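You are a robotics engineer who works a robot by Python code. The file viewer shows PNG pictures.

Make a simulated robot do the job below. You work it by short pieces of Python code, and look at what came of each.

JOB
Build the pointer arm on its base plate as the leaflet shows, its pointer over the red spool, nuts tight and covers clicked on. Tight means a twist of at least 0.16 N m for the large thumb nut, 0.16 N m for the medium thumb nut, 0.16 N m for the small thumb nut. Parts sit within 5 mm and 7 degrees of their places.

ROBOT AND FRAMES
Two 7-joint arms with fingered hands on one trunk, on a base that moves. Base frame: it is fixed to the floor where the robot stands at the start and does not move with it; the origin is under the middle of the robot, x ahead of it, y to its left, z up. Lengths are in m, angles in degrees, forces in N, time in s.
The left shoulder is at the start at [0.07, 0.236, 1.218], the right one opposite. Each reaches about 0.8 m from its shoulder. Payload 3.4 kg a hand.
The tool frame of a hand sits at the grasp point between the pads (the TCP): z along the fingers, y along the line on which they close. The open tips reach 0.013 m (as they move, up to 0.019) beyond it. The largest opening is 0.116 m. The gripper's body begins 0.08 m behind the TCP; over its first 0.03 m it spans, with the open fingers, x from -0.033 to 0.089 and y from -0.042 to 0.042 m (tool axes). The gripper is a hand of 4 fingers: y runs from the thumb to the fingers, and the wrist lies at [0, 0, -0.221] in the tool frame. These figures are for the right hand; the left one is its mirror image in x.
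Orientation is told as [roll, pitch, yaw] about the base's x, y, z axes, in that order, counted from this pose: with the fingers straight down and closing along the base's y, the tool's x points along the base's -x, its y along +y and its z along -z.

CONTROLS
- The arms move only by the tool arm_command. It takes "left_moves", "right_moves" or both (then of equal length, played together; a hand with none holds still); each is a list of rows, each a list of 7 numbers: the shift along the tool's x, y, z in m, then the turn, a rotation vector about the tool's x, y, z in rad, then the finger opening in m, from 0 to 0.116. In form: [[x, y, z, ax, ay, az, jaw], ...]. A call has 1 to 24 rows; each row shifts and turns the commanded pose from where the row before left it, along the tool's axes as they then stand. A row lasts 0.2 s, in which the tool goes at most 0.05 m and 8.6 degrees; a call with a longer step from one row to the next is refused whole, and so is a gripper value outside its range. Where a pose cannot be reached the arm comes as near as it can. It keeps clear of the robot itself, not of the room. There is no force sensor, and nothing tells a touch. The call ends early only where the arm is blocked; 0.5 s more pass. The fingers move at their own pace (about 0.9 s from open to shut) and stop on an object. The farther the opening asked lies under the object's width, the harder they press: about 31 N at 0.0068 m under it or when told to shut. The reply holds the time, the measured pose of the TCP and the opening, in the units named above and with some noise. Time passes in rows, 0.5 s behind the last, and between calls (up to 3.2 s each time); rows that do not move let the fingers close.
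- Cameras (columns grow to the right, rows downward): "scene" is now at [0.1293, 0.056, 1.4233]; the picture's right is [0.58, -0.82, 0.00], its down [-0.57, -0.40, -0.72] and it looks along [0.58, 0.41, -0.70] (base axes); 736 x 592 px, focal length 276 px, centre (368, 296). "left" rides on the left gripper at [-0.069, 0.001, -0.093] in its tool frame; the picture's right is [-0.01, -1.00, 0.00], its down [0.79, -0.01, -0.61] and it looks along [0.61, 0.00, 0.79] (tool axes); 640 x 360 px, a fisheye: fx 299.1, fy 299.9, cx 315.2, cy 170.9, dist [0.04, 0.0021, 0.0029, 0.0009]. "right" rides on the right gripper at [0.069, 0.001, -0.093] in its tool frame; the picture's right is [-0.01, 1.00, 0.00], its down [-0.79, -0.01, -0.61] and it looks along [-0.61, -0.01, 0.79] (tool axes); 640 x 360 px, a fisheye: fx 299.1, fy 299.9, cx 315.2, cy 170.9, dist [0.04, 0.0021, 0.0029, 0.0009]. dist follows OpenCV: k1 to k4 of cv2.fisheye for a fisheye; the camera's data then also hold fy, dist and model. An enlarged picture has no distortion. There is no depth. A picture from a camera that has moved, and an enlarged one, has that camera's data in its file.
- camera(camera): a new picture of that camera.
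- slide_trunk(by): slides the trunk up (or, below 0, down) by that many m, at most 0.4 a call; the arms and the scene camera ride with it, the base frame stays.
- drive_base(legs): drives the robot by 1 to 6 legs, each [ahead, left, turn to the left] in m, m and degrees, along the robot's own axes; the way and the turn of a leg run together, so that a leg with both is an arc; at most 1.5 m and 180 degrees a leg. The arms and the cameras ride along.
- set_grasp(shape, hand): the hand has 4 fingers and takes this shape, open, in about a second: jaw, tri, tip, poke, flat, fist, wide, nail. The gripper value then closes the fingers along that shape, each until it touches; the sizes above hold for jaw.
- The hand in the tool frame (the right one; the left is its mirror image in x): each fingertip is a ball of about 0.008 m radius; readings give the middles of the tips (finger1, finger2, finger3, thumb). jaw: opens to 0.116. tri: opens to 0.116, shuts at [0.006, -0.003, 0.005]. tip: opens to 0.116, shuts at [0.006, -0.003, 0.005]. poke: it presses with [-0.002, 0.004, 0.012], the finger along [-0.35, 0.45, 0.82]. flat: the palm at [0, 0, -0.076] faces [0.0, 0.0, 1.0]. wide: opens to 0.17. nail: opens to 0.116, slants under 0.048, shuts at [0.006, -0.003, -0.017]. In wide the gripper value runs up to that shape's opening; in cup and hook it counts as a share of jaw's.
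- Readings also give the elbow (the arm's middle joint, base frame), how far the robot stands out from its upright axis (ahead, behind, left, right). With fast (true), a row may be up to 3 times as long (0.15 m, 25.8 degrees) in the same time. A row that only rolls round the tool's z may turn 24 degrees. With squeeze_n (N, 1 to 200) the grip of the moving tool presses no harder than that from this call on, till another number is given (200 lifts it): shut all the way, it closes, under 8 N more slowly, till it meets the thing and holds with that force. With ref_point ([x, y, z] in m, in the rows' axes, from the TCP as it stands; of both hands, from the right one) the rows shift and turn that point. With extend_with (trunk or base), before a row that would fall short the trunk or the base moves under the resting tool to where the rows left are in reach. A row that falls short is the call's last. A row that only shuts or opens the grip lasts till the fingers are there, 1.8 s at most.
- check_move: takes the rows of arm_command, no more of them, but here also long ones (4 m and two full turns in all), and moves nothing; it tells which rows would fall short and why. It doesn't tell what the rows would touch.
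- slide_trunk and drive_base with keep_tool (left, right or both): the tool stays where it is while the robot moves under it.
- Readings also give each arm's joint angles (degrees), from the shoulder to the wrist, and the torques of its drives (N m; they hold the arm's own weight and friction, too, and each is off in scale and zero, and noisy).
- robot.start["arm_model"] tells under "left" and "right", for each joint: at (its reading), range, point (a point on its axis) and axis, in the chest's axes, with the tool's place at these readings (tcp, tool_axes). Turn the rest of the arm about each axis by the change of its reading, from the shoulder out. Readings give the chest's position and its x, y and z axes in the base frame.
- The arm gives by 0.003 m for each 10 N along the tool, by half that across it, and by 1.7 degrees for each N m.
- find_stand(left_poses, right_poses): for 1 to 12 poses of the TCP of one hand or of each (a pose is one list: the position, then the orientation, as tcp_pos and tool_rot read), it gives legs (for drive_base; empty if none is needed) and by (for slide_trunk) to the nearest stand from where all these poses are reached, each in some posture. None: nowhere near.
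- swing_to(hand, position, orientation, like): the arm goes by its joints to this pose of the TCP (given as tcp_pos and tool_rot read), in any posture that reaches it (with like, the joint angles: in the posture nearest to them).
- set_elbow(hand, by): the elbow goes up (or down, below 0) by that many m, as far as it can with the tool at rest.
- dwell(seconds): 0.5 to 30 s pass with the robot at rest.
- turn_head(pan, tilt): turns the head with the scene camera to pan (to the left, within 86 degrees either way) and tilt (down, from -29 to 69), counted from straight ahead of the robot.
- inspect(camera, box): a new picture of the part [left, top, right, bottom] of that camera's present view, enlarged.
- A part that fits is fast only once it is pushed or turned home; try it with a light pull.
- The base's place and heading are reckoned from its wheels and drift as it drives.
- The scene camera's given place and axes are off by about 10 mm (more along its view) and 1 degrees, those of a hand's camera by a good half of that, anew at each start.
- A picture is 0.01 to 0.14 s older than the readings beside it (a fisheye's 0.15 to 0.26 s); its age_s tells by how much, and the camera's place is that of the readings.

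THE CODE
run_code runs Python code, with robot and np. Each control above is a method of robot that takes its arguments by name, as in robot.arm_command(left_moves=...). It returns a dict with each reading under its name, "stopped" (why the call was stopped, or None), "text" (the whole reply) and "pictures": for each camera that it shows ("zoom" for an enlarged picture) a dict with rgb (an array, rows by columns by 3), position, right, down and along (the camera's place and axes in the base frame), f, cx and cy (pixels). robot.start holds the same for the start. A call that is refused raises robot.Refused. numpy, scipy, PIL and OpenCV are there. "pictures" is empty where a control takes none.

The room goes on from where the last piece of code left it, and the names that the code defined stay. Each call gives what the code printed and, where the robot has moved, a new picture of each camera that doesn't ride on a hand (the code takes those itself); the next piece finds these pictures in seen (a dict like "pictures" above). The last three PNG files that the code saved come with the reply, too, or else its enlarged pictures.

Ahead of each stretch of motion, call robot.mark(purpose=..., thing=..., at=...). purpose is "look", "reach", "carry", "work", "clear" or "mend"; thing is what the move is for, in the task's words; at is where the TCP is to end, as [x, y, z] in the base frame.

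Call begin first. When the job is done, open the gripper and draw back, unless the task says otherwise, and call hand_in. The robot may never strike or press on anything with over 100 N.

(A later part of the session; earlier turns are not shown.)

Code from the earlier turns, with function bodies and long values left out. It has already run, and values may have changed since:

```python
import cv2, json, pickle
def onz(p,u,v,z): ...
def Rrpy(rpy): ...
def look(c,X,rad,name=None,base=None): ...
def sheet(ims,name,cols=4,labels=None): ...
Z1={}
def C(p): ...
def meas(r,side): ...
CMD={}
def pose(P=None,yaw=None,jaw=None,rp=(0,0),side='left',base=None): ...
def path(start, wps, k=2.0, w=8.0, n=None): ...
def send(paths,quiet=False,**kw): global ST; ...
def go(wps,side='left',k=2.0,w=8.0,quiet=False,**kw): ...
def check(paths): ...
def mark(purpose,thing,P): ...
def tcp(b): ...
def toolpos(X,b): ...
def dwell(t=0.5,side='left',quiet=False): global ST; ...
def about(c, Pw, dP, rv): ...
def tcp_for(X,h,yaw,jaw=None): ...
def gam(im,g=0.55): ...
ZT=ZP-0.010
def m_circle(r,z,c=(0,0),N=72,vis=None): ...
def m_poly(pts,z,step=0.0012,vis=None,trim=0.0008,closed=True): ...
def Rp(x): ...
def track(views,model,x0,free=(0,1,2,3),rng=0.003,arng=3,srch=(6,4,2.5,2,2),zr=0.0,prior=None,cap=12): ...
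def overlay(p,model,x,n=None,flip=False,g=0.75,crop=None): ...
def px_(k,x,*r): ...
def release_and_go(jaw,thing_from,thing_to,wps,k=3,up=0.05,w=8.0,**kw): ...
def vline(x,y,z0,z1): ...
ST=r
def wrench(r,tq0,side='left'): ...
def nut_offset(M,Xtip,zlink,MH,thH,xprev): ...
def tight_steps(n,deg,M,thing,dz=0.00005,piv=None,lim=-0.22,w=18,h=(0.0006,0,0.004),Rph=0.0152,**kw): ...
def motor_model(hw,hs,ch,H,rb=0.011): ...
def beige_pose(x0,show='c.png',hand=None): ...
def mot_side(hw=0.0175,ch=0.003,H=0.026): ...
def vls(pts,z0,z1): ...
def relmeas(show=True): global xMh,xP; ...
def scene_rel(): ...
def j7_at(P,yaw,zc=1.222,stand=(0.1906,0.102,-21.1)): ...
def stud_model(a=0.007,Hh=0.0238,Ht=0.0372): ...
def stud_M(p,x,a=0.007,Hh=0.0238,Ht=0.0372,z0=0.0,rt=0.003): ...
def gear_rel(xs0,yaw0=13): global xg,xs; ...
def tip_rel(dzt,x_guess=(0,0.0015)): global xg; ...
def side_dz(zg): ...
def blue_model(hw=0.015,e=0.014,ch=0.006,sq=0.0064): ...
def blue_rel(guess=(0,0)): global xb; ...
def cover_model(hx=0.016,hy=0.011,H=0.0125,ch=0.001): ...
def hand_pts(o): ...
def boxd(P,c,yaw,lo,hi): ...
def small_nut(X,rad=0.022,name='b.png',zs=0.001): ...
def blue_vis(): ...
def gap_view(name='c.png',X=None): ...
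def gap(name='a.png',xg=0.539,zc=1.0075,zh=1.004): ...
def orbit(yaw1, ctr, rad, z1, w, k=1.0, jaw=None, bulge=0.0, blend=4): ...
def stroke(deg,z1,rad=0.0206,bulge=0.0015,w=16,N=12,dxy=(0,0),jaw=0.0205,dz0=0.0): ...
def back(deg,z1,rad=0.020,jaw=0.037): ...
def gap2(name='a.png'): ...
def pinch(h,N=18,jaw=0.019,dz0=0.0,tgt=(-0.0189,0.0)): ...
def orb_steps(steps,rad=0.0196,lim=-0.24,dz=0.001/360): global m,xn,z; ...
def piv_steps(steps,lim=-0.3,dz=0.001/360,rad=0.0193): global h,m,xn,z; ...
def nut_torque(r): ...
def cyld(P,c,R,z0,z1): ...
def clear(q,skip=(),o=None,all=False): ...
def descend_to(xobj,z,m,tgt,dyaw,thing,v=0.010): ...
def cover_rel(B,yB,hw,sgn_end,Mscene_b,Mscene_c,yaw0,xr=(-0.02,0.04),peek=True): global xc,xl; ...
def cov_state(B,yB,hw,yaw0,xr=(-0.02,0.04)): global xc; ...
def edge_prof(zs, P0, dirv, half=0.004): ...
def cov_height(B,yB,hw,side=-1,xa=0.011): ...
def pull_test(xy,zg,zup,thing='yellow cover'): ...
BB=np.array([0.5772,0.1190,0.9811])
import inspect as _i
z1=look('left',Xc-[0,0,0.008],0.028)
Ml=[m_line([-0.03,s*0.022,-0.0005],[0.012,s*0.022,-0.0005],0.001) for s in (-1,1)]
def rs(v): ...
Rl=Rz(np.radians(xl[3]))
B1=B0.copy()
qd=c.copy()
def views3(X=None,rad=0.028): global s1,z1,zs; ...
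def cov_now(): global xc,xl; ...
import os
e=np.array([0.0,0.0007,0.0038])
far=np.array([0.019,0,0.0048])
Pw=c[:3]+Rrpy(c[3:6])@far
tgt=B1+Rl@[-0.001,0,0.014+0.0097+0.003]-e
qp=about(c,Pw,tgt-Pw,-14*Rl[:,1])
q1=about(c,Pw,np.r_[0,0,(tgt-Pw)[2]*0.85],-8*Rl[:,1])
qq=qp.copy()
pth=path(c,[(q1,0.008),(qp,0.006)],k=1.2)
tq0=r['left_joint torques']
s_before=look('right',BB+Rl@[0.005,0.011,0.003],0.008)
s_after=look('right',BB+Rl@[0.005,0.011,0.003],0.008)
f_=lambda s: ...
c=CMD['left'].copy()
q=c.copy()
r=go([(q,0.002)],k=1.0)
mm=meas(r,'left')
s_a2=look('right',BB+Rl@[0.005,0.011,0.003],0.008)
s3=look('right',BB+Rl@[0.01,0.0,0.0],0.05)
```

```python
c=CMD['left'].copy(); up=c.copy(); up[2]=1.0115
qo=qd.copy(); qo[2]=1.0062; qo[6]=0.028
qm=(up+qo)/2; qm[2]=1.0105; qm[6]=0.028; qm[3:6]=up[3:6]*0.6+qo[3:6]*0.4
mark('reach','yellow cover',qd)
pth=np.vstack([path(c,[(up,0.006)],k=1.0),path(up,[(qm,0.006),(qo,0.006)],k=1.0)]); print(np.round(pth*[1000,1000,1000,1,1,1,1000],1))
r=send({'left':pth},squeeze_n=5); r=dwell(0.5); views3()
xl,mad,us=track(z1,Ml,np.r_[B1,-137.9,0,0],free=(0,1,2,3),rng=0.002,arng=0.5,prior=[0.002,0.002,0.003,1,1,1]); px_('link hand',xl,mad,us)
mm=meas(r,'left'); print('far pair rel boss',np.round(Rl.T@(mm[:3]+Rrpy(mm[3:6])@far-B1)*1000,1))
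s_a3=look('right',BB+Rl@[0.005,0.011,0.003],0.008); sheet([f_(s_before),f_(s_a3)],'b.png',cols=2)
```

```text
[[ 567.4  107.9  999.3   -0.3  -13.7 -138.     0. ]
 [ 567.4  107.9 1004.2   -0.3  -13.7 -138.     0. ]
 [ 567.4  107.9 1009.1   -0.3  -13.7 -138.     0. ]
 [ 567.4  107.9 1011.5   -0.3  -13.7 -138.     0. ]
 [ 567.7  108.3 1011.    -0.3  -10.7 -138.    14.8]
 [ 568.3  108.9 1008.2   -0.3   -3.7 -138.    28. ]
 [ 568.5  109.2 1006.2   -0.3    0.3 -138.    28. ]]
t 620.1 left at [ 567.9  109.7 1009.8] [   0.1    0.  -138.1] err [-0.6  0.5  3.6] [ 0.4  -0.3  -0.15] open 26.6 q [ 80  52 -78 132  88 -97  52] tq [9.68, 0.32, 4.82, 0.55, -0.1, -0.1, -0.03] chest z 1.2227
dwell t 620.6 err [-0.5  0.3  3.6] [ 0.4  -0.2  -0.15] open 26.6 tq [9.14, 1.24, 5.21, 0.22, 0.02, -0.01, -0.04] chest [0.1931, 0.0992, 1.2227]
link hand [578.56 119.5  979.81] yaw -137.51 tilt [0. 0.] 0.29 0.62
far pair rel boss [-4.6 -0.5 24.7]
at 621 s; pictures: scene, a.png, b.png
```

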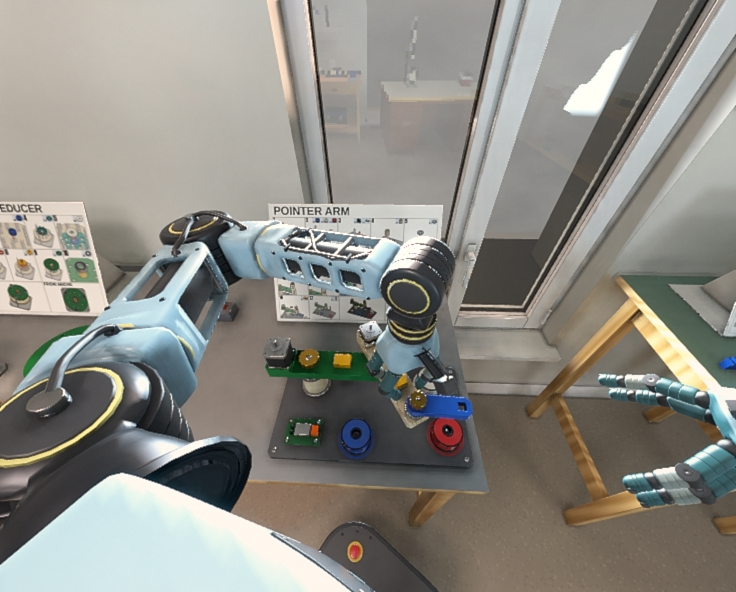

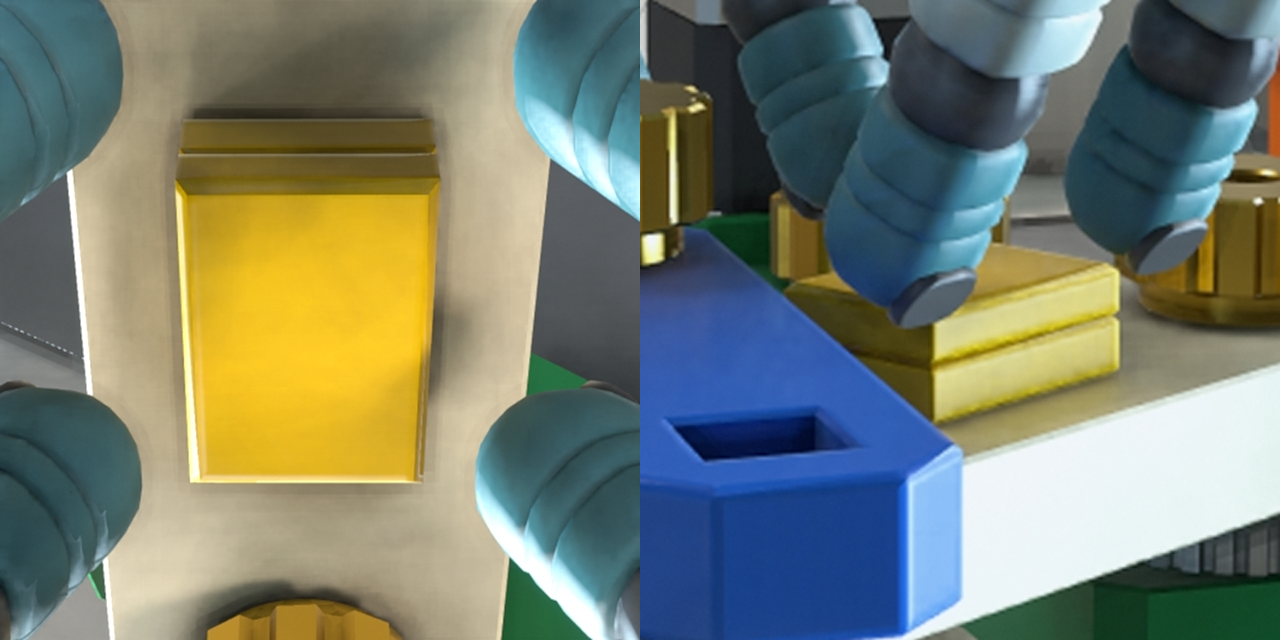

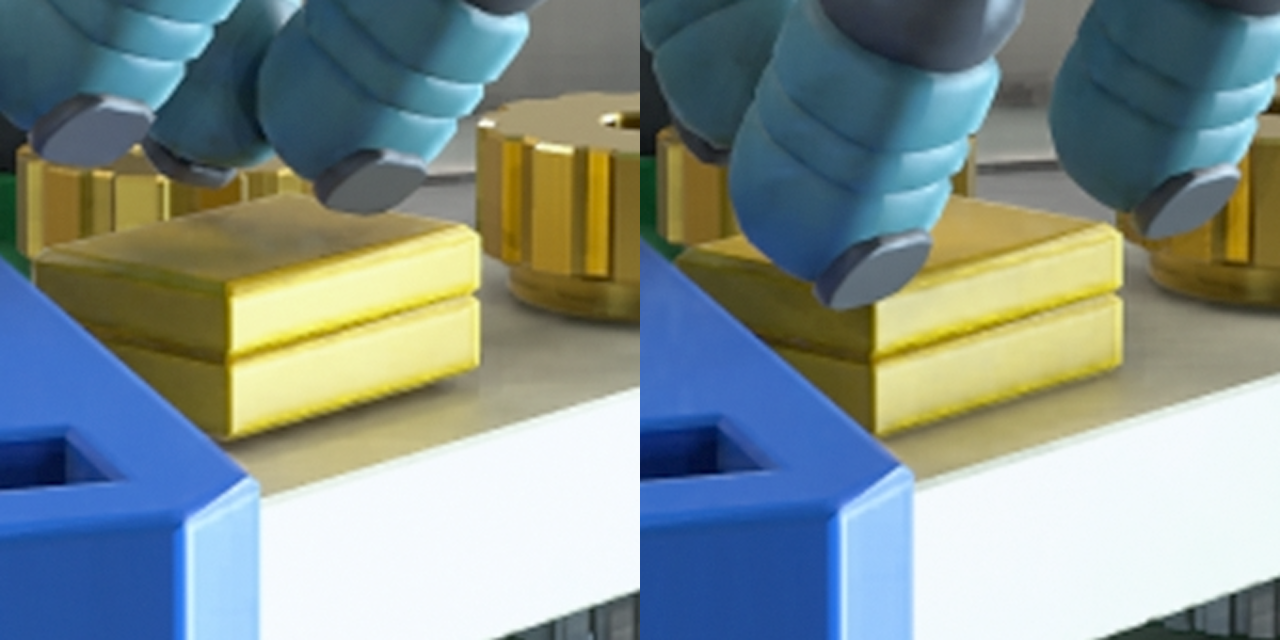

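```python
c=CMD['left'].copy(); dn=c.copy(); dn[2]-=0.0135; dn[:3]+=Rl@[-0.0005,0,0]; cl=dn.copy(); cl[6]=0.017
mark('reach','yellow cover',dn)
r=send({'left':np.vstack([path(c,[(dn,0.007)],k=1.0),cl])},squeeze_n=4); tq0=r['left_joint torques']; print(r['left_fingertips'])
mm=meas(r,'left'); print('far pair rel boss',np.round(Rl.T@(mm[:3]+Rrpy(mm[3:6])@far-B1)*1000,1))
sA=look('right',BB+Rl@[0.005,0.011,0.003],0.008); zA=look('scene',BB+[0,0,0.005],0.02)
up=cl.copy(); up[2]+=0.0035; mark('work','yellow cover',up)
r=go([(up,0.002)],k=1.0); print('wrench',wrench(r,tq0), r['left_fingertips'])
mm=meas(r,'left'); print('far pair rel boss',np.round(Rl.T@(mm[:3]+Rrpy(mm[3:6])@far-B1)*1000,1))
sB=look('right',BB+Rl@[0.005,0.011,0.003],0.008); zB=look('scene',BB+[0,0,0.005],0.02)
sheet([f_(sA),f_(sB),gam(zA['rgb'],0.7),gam(zB['rgb'],0.7)],'a.png',cols=2)
```

```text
t 622.5 left at [569.5 110.  996.5] [   0.1    0.1 -138. ] err [0.6 0.4 3.8] [ 0.4  -0.2  -0.05] open 17.4 q [ 78  52 -79 131  86 -96  51] tq [9.19, 0.57, 4.73, 0.59, -0.05, 0.04, -0.08] chest z 1.2227
[[-0.0193, 0.0164, 0.0046], [0.0196, 0.0182, 0.0047], [0.0191, -0.0174, 0.0059], [-0.0193, -0.0176, 0.0048]]
far pair rel boss [-6.   0.1 11.4]
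t 623.7 left at [ 569.4  110.5 1000.6] [   0.1    0.  -138. ] err [0.5 0.9 4.4] [ 0.4  -0.3  -0.05] open 17.2 q [ 79  52 -79 132  86 -96  51] tq [9.68, 0.63, 5.39, 0.28, -0.02, -0.07, -0.07] chest z 1.2227
wrench [-0.31 -0.45 -2.34 -0.01 -0.05 -0.01] [[-0.0189, 0.0167, 0.0051], [0.0196, 0.0182, 0.0047], [0.0196, -0.016, 0.0044], [-0.0193, -0.0176, 0.0048]]
far pair rel boss [-6.3 -0.4 15.5]
at 624 s; pictures: scene, a.png
```

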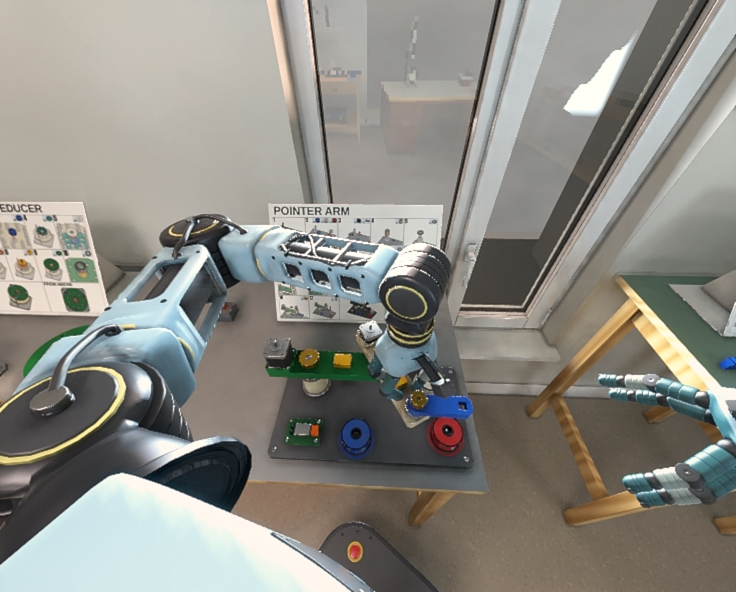

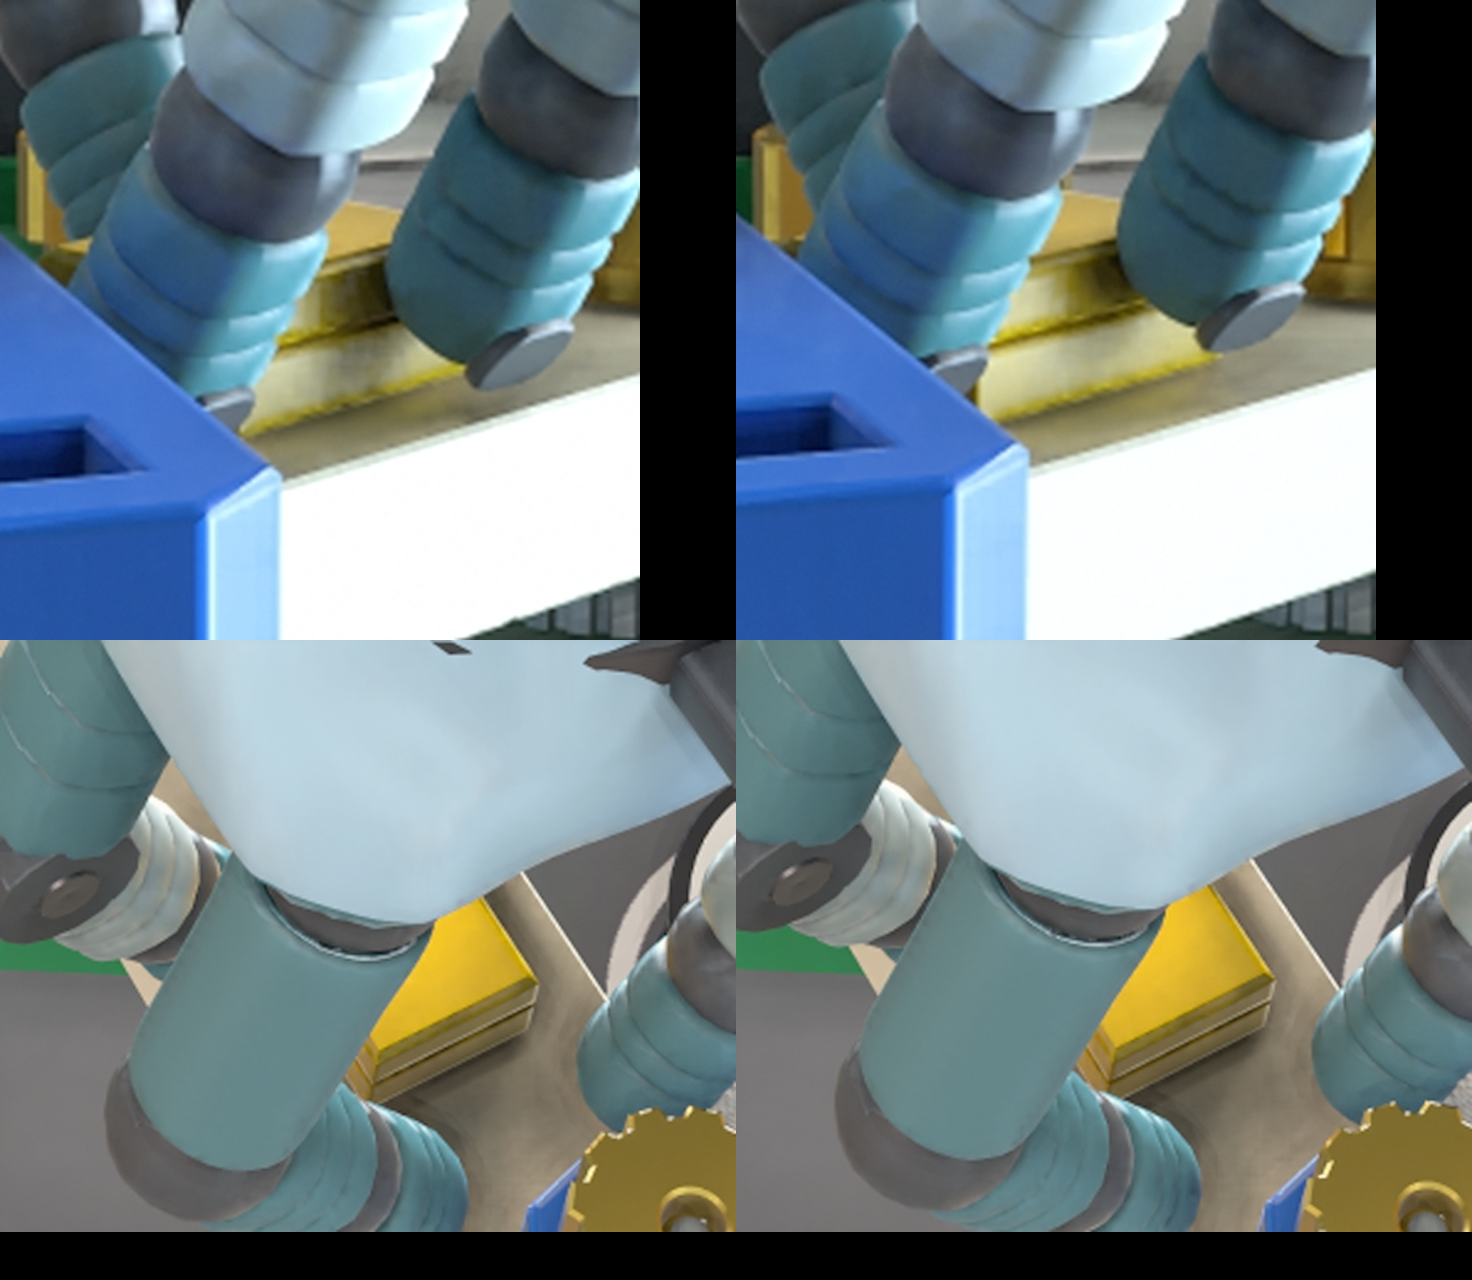

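```python
ks=[k for k in Z1 if k[0]=='ptr']; print(ks)
PT=np.array([0.7143,0.6148,0.9636])
ims=[gam(Z1[k]['rgb'],0.8) for k in ks]
for k in ks: print(k,np.round(C(Z1[k])['position'],3),Z1[k]['rgb'].shape)
sheet(ims,'a.png',cols=3)
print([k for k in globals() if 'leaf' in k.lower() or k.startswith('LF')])
print([k for k in Z1.keys()][:80])
```

```text
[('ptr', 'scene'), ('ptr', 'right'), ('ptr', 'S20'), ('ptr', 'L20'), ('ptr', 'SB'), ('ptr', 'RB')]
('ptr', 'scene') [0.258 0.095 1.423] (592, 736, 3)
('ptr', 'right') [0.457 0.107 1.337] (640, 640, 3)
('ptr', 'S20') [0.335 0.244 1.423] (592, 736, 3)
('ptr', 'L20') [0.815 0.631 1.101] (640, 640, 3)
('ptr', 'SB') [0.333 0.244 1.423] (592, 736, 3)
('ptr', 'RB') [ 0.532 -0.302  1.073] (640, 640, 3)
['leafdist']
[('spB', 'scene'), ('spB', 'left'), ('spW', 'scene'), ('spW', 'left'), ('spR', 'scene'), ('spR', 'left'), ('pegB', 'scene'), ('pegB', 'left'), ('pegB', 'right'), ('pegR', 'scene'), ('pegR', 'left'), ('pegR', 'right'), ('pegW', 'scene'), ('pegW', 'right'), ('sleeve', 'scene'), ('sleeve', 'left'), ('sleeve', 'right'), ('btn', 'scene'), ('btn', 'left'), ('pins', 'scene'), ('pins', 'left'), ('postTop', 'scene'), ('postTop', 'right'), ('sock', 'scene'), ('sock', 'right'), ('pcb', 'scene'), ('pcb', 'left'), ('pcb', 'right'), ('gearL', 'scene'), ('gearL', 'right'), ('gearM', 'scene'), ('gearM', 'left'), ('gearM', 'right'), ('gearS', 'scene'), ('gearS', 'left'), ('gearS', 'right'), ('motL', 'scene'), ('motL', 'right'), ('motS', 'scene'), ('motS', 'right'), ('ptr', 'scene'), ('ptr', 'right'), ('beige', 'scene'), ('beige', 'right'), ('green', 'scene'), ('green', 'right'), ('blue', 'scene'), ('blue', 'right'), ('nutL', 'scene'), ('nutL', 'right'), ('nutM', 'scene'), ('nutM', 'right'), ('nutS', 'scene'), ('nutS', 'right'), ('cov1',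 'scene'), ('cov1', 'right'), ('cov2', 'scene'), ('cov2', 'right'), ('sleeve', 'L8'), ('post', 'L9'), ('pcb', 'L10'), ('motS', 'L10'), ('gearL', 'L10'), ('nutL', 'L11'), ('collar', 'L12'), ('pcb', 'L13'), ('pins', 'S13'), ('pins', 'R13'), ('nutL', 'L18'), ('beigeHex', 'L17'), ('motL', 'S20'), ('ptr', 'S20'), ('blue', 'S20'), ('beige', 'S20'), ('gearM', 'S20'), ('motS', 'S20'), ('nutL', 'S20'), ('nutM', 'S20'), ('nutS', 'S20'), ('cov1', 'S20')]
at 624 s; pictures: none, as the robot has not moved
```

```python
sheet(ims,'p1.png',cols=3)
print(sorted(os.listdir('.'))[:200])
zr_=look('right',PT-[0,0,0.05],0.07,'p2.png')
```

```text
['.link', '.mark', '.new', '.shown', 'a.png', 'b.png', 'c.png', 'left.png', 'now.json', 'p1.png', 'pics', 'printed.txt', 'right.png']
at 624 s; pictures: p2.png
```

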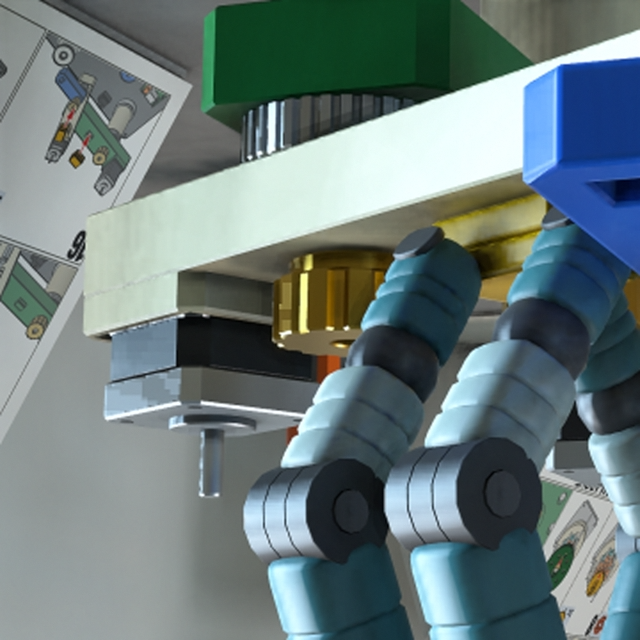

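View /workdir/runs/start0/p1.png

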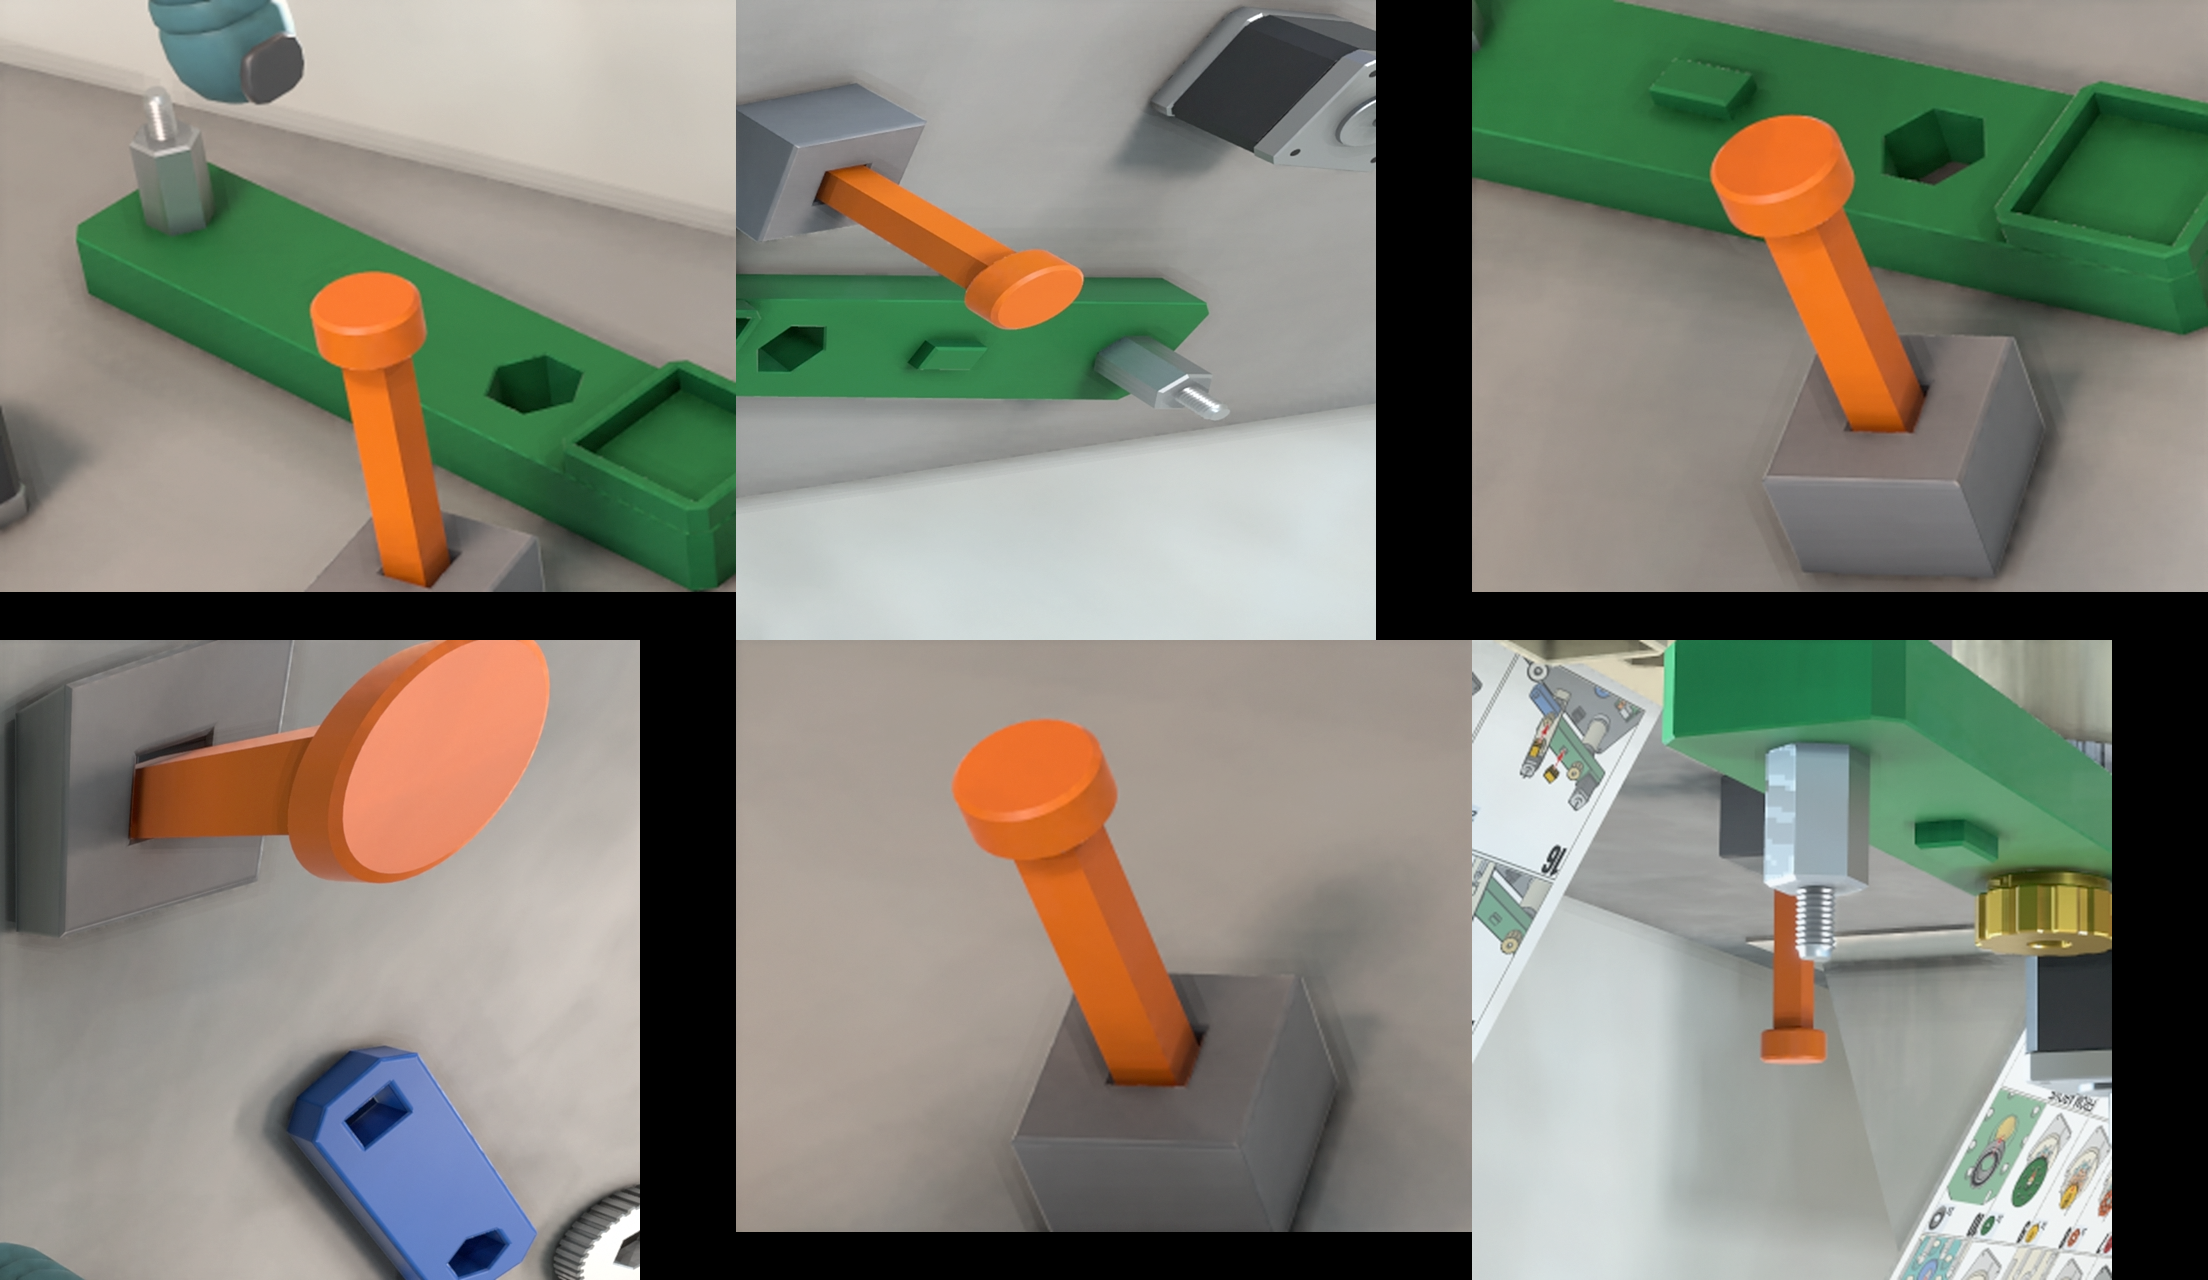

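```python
qS=C(Z1[('ptr','S20')]); qR=C(Z1[('ptr','right')]); qL=C(Z1[('ptr','L20')])
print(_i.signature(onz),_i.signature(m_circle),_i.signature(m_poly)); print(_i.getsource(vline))
Bb=onz(qS,[522,575],ZT); Ab=onz(qS,[331,571],ZT); Bb=np.ravel(Bb); Ab=np.ravel(Ab); print(Ab,Bb,np.linalg.norm(Ab-Bb),np.degrees(np.arctan2(*(Bb-Ab)[1::-1])))
for h in (0.028,0.03,0.032,0.035,0.04):
    print(h,[np.round(np.ravel(onz(qS,u,ZT+h))*1000,1) for u in ([291,478],[483,483],[541,338])])
```

```text
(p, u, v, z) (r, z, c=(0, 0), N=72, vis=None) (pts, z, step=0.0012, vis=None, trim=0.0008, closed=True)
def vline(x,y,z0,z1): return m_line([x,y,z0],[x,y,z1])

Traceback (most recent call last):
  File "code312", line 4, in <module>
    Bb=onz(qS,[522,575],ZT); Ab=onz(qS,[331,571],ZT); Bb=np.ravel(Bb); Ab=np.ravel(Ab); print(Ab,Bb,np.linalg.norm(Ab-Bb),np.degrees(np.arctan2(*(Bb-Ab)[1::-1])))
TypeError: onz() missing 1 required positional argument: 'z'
at 624 s; pictures: none, as the robot has not moved
```

```python
Bb=np.ravel(onz(qS,522,575,ZT)); Ab=np.ravel(onz(qS,331,571,ZT)); print(Ab,Bb,np.linalg.norm(Ab-Bb),np.degrees(np.arctan2(*(Bb-Ab)[1::-1])))
for h in (0.028,0.03,0.032,0.035,0.04):
    print(h,[np.round(np.ravel(onz(qS,*u,ZT+h))*1000,1) for u in ([291,478],[483,483],[541,338])])
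```

```text
[0.6907 0.6332 0.8493] [0.7009 0.5908 0.8493] 0.04366087265540752 -76.47449443035757
0.028 [array([694. , 636.3, 877.3]), array([703.8, 594.5, 877.3]), array([745.9, 602.7, 877.3])]
0.03 [array([692.7, 634.9, 879.3]), array([702.4, 593.2, 879.3]), array([744.4, 601.4, 879.3])]
0.032 [array([691.4, 633.5, 881.3]), array([701.1, 591.9, 881.3]), array([742.9, 600. , 881.3])]
0.035 [array([689.4, 631.3, 884.3]), array([699. , 590. , 884.3]), array([740.6, 598.1, 884.3])]
0.04 [array([686.1, 627.7, 889.3]), array([695.6, 586.8, 889.3]), array([736.9, 594.8, 889.3])]
at 624 s; pictures: none, as the robot has not moved
```

```python
def Mptr(r=0.013,t=0.012,w=0.006,ch=0.0012,L=(0.022,0.078)):
    M=[m_circle(r,-ch,vis='in'),m_circle(r-ch,0,vis='outch'),m_circle(r,-t+0.0005,vis='out')]
    return M
def shaft(w,q,x,L=(0.028,0.078)):
    R=Rp(x); v=R.T@(q['position']-x[:3]); M=[]
    for sx in (-1,1):
        for sy in (-1,1):
            if sx*(v[0]-sx*w)>0 or sy*(v[1]-sy*w)>0: M.append(vline(sx*w,sy*w,-L[1],-L[0]))
    return M
res={}
for key in ('S20','SB','L20','scene','right'):
    p=Z1[('ptr',key)]; best=None
    for r_ in (0.012,0.013,0.014,0.015):
        x0=np.r_[PT,12,0,0]; M=Mptr(r_)+shaft(0.006,C(p),x0)
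        x,mad,us=track(p,M,x0,free=(0,1,3,4,5),rng=0.003,arng=2,prior=[0.003,0.003,0.003,4,2,2])
        print(key,r_,np.round(x[:3]*1000,1),np.round(x[3:],1),round(mad,2),round(us,2))
        if best is None or mad/us**2<best[0]: best=(mad/us**2,M,x)
    res[key]=overlay(p,best[1],best[2],g=0.9)
sheet(list(res.values()),'p1.png',cols=3)
```

```text
S20 0.012 [713.8 617.7 963.6] [12.9  1.8 -3.8] 0.29 0.78
S20 0.013 [713.9 617.9 963.6] [13.  -1.7 -0.4] 0.21 0.99
S20 0.014 [712.9 616.8 963.6] [13.1 -0.9 -1.2] 0.19 0.86
S20 0.015 [713.1 617.  963.6] [13.  -3.3  1.1] 0.25 0.72
SB 0.012 [713.7 617.6 963.6] [13.1  1.4 -3.4] 0.27 0.78
SB 0.013 [713.8 617.7 963.6] [13.1 -2.  -0.2] 0.3 0.88
SB 0.014 [712.8 616.7 963.6] [13.2 -1.2 -0.9] 0.3 0.79
SB 0.015 [712.9 617.  963.6] [13.2 -3.6  1.3] 0.35 0.64
L20 0.012 [715.8 619.  963.6] [20.1 -1.6 -1.6] 0.17 0.47
L20 0.013 [716.1 619.6 963.6] [17.  -2.  -0.5] 0.48 0.77
L20 0.014 [716.2 618.7 963.6] [24.7 -1.6 -4.6] 0.33 0.63
L20 0.015 [717.5 617.8 963.6] [11.3  0.3 -1.7] 0.67 0.44
scene 0.012 [713.9 616.4 963.6] [12.9  1.8 -3.3] 0.25 0.82
scene 0.013 [714.  616.6 963.6] [12.9 -1.4 -0.7] 0.27 0.97
scene 0.014 [712.8 615.2 963.6] [13.  -0.2 -1.7] 0.29 0.82
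scene 0.015 [713.  615.5 963.6] [13.  -2.3  0. ] 0.25 0.72
right 0.012 [714.4 615.3 963.6] [12.9  2.5 -2.3] 0.28 0.9
right 0.013 [714.5 615.5 963.6] [12.7 -1.2 -0.6] 0.33 1.0
right 0.014 [713.7 613.9 963.6] [12.8  0.  -1.2] 0.32 0.84
right 0.015 [713.9 614.2 963.6] [12.6 -2.4  0. ] 0.23 0.75
at 624 s; pictures: none, as the robot has not moved
```

View /workdir/runs/start0/p1.png

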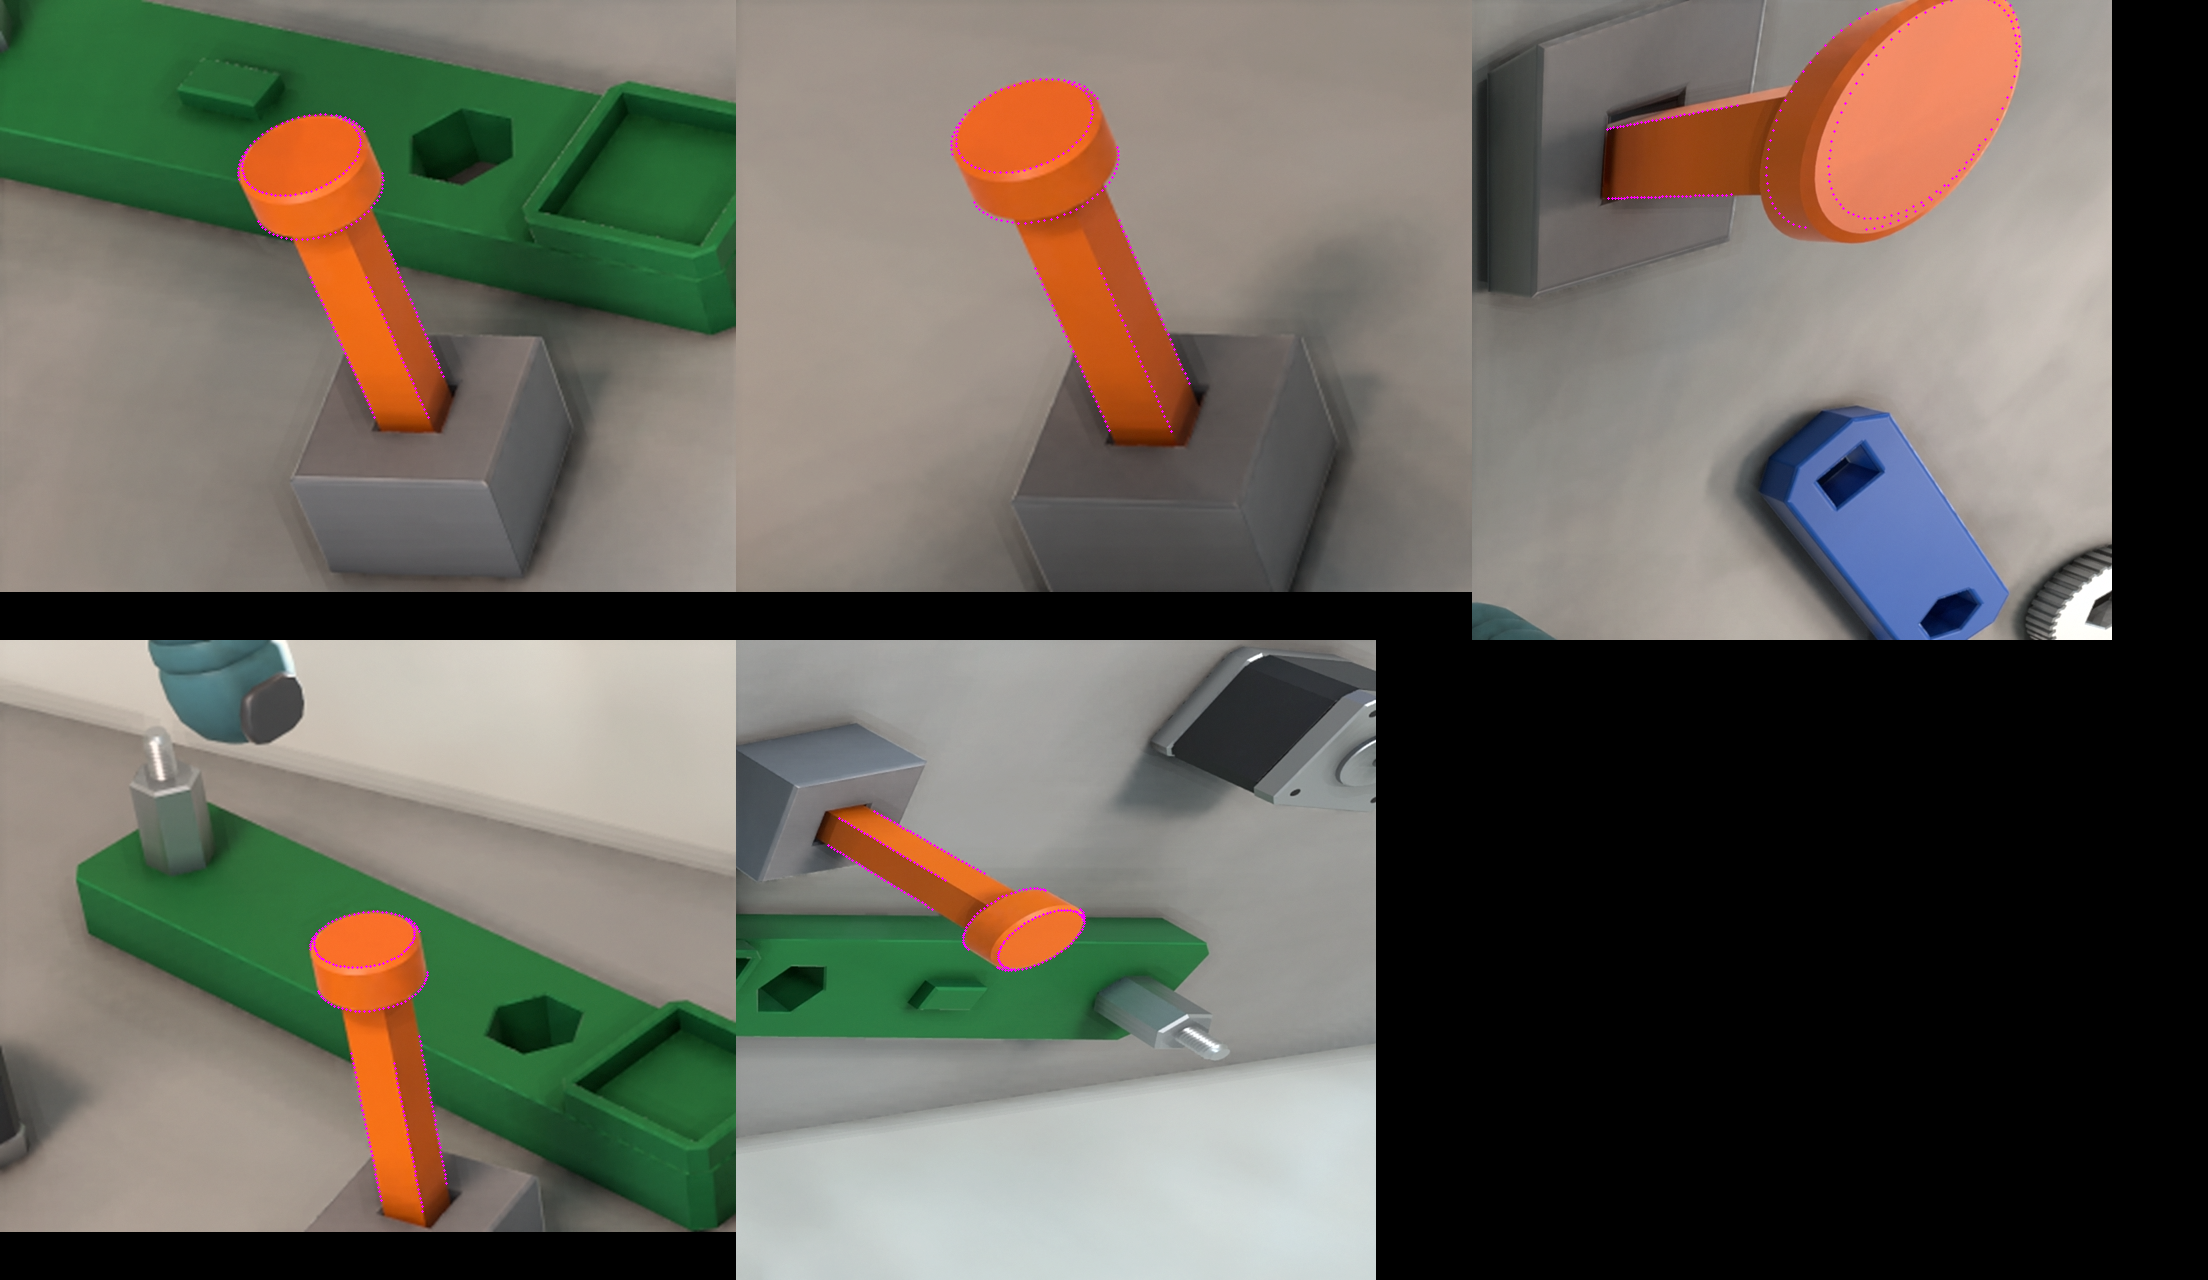

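```python
PT=np.array([0.7145,0.6168,0.965]); hP=np.array([0.0196,0,0])
c=CMD['left'].copy()
qh=tcp_for(PT+[0,0,0.040],hP,-77,0.042)
w1=c.copy(); w1[2]=1.045; w1[6]=0.028
w2=pose([0.605,0.19,1.075],-126,0.035); w3=pose([0.655,0.40,1.07],-100,0.042); w4=qh.copy(); w4[2]+=0.022; w4[:2]-=[0.004,0.014]
wps=[(w1,0.018),(w2,0.04),(w3,0.047),(w4,0.047),(qh,0.015)]
cs=c.copy(); cs[6]=0.028
pth=path(cs,wps,2.5,8.0); print(len(pth)); print([clear(q,skip=('beige',)) for q in pth])
```

```text
18
[(6.6, 'gearS'), (7.5, 'blue3'), (11.8, 'nutS'), (26.4, 'nutS'), (46.1, 'nutM'), (30.7, 'shS'), (37.4, 'shS'), (53.2, 'motS'), (50.4, 'shL'), (47.9, 'shL'), (60.0, 'motL'), (81.6, 'motL'), (102.2, 'leaf'), (88.4, 'leaf'), (92.1, 'leaf'), (99.1, 'leaf'), (100.8, 'leaf'), (101.4, 'leaf')]
at 624 s; pictures: none, as the robot has not moved
```

```python
check({'left':pth})
r=release_and_go(0.028,'yellow cover','orange pointer',wps,k=2.5,squeeze_n=12); r=dwell(0.5)
z=look('left',PT-[0,0,0.025],0.05)
best=None
for zt in (0.961,0.963,0.965,0.967,0.969):
    x0=np.r_[PT[:2],zt,13,-1.5,-0.5]; M=Mptr()+shaft(0.006,C(z),x0)
    x,mad,us=track(z,M,x0,free=range(6),rng=0.004,arng=0,prior=[0.004,0.004,0.004,2,1,1]); px_(zt,x,mad,us)
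    if best is None or mad/us**2<best[0]: best=(mad/us**2,M,x)
xp=best[2]; print('in tool',toolpos(xp[:3],z)*1000)
zs=look('scene',PT-[0,0,0.03],0.06)
sheet([overlay(z,best[1],xp,g=0.9),gam(zs['rgb'],0.8)],'a.png',cols=2)
```

```text
check 18 rows: every row is in reach
left fingertips at the last pose, as now bent (base frame): [[0.742, 0.579, 1.001], [0.734, 0.617, 1.001], [0.7, 0.609, 1.001], [0.708, 0.572, 1.001]]
t 629.3 left at [ 718.1  598.8 1006.1] [ -0.1  -0.2 -76.9] err [-0.8  1.1  1.1] [-0.1  -0.2   0.06] open 40.9 q [ 78 102 -79  79  93 -89  11] tq [4.48, 3.77, 6.0, -0.11, -0.04, -0.14, 0.0] chest z 1.22
dwell t 629.8 err [-0.8  0.9  1.3] [-0.2  -0.2   0.06] open 40.9 tq [3.73, 3.16, 5.73, -0.17, 0.03, -0.06, -0.08] chest [0.1915, 0.1026, 1.22]
0.961 [716.77 620.3  961.31] yaw 13.69 tilt [-1.34 -0.  ] 0.38 0.93
0.963 [716.77 620.3  961.32] yaw 13.69 tilt [-1.34 -0.01] 0.39 0.93
0.965 [716.77 620.3  961.31] yaw 13.69 tilt [-1.34 -0.01] 0.39 0.93
0.967 [716.77 620.3  961.32] yaw 13.70 tilt [-1.34 -0.  ] 0.39 0.93
0.969 [717.68 614.63 969.33] yaw 21.06 tilt [-0.22  0.33] 0.36 0.65
in tool [20.9682  2.9487 45.5844]
at 630 s; pictures: scene, a.png
```

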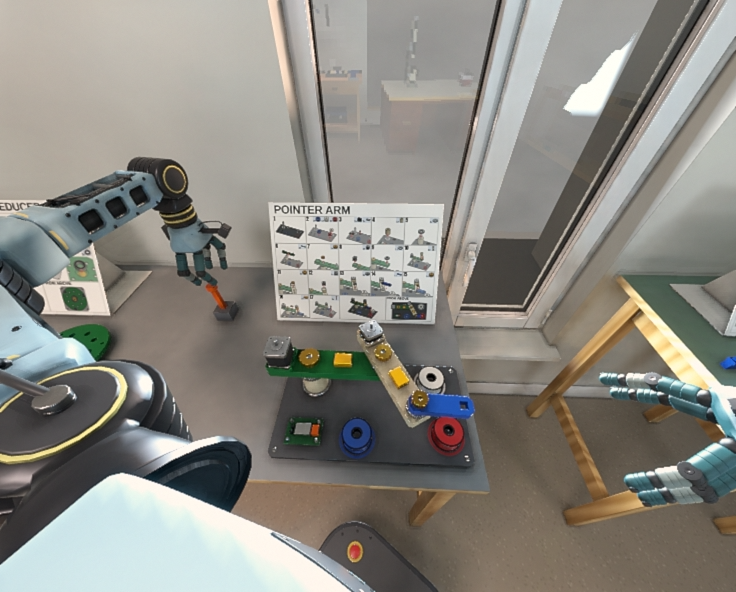

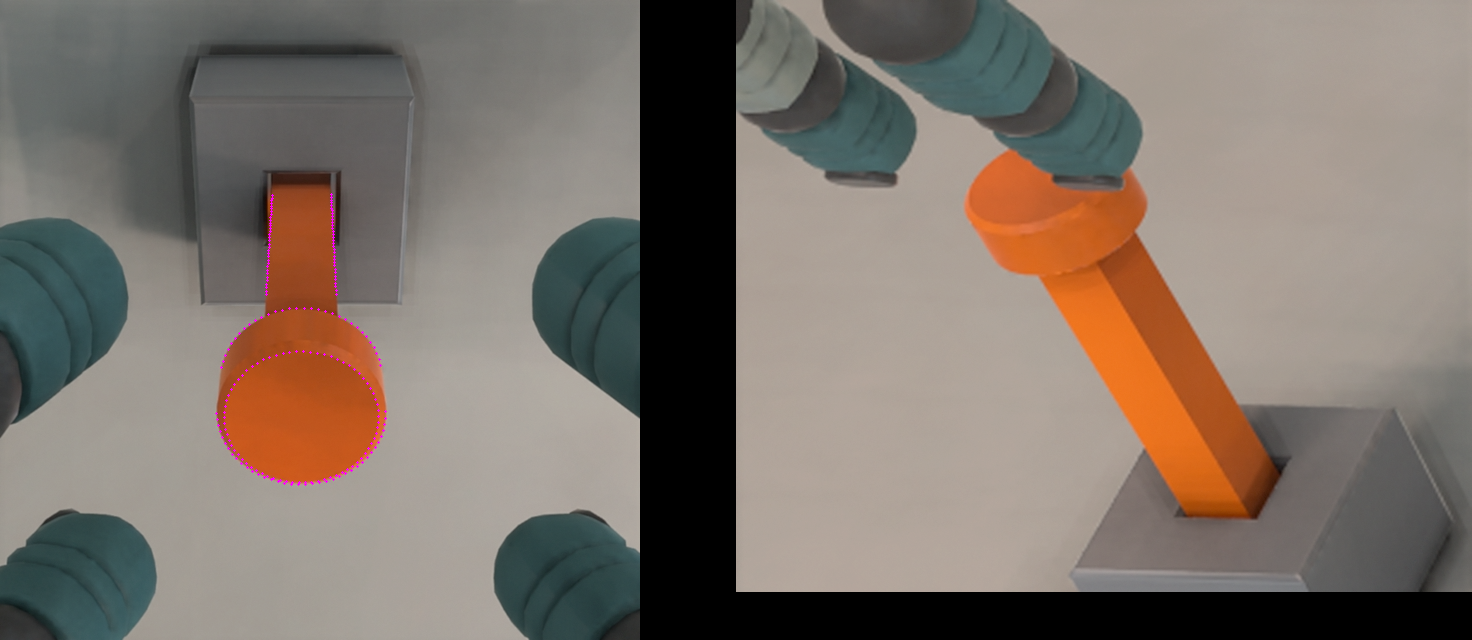

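```python
m=tcp(z)
r=descend_to(xp,z,m,[0.0196,0.0,-0.0005],0,'orange pointer',v=0.013)
z=look('left',xp[:3]-[0,0,0.015],0.045)
M=Mptr()+shaft(0.006,C(z),xp)
x,mad,us=track(z,M,xp,free=range(6),rng=0.003,arng=0,prior=[0.004,0.004,0.004,2,1,1]); px_('ptr',x,mad,us); print('in tool',toolpos(x[:3],z)*1000); xp=x
zs=look('scene',xp[:3]-[0,0,0.005],0.03); zr_=look('right',xp[:3],0.03)
sheet([overlay(z,M,xp,g=0.9),gam(zs['rgb'],0.8),cv2.resize(gam(zr_['rgb'],0.8)[::-1,::-1][200:440,200:440],(640,640),interpolation=cv2.INTER_CUBIC)],'a.png',cols=3); print(r['left_fingertips'])
```

```text
t 631.4 left at [722.9 600.2 961.8] [ -0.2  -0.2 -76.9] err [1.5 0.8 2.9] [-0.2  -0.2   0.06] open 40.9 q [ 75 100 -85  77  95 -81  10] tq [3.37, 3.8, 5.41, -0.31, -0.04, 0.02, -0.02] chest z 1.22
dwell t 631.9 err [1.4 0.7 2.7] [-0.2  -0.2   0.06] open 40.9 tq [4.11, 4.44, 5.5, -0.43, -0.04, -0.07, -0.08] chest [0.1916, 0.1025, 1.22]
ptr [716.59 618.96 959.39] yaw 12.61 tilt [-1.89 -0.36] 0.26 0.94
in tool [20.2642 -1.2706 -0.8527]
[[-0.0185, 0.0286, 0.005], [0.0199, 0.0292, 0.0052], [0.0188, -0.0288, 0.0045], [-0.0186, -0.0292, 0.0042]]
at 632 s; pictures: scene
```

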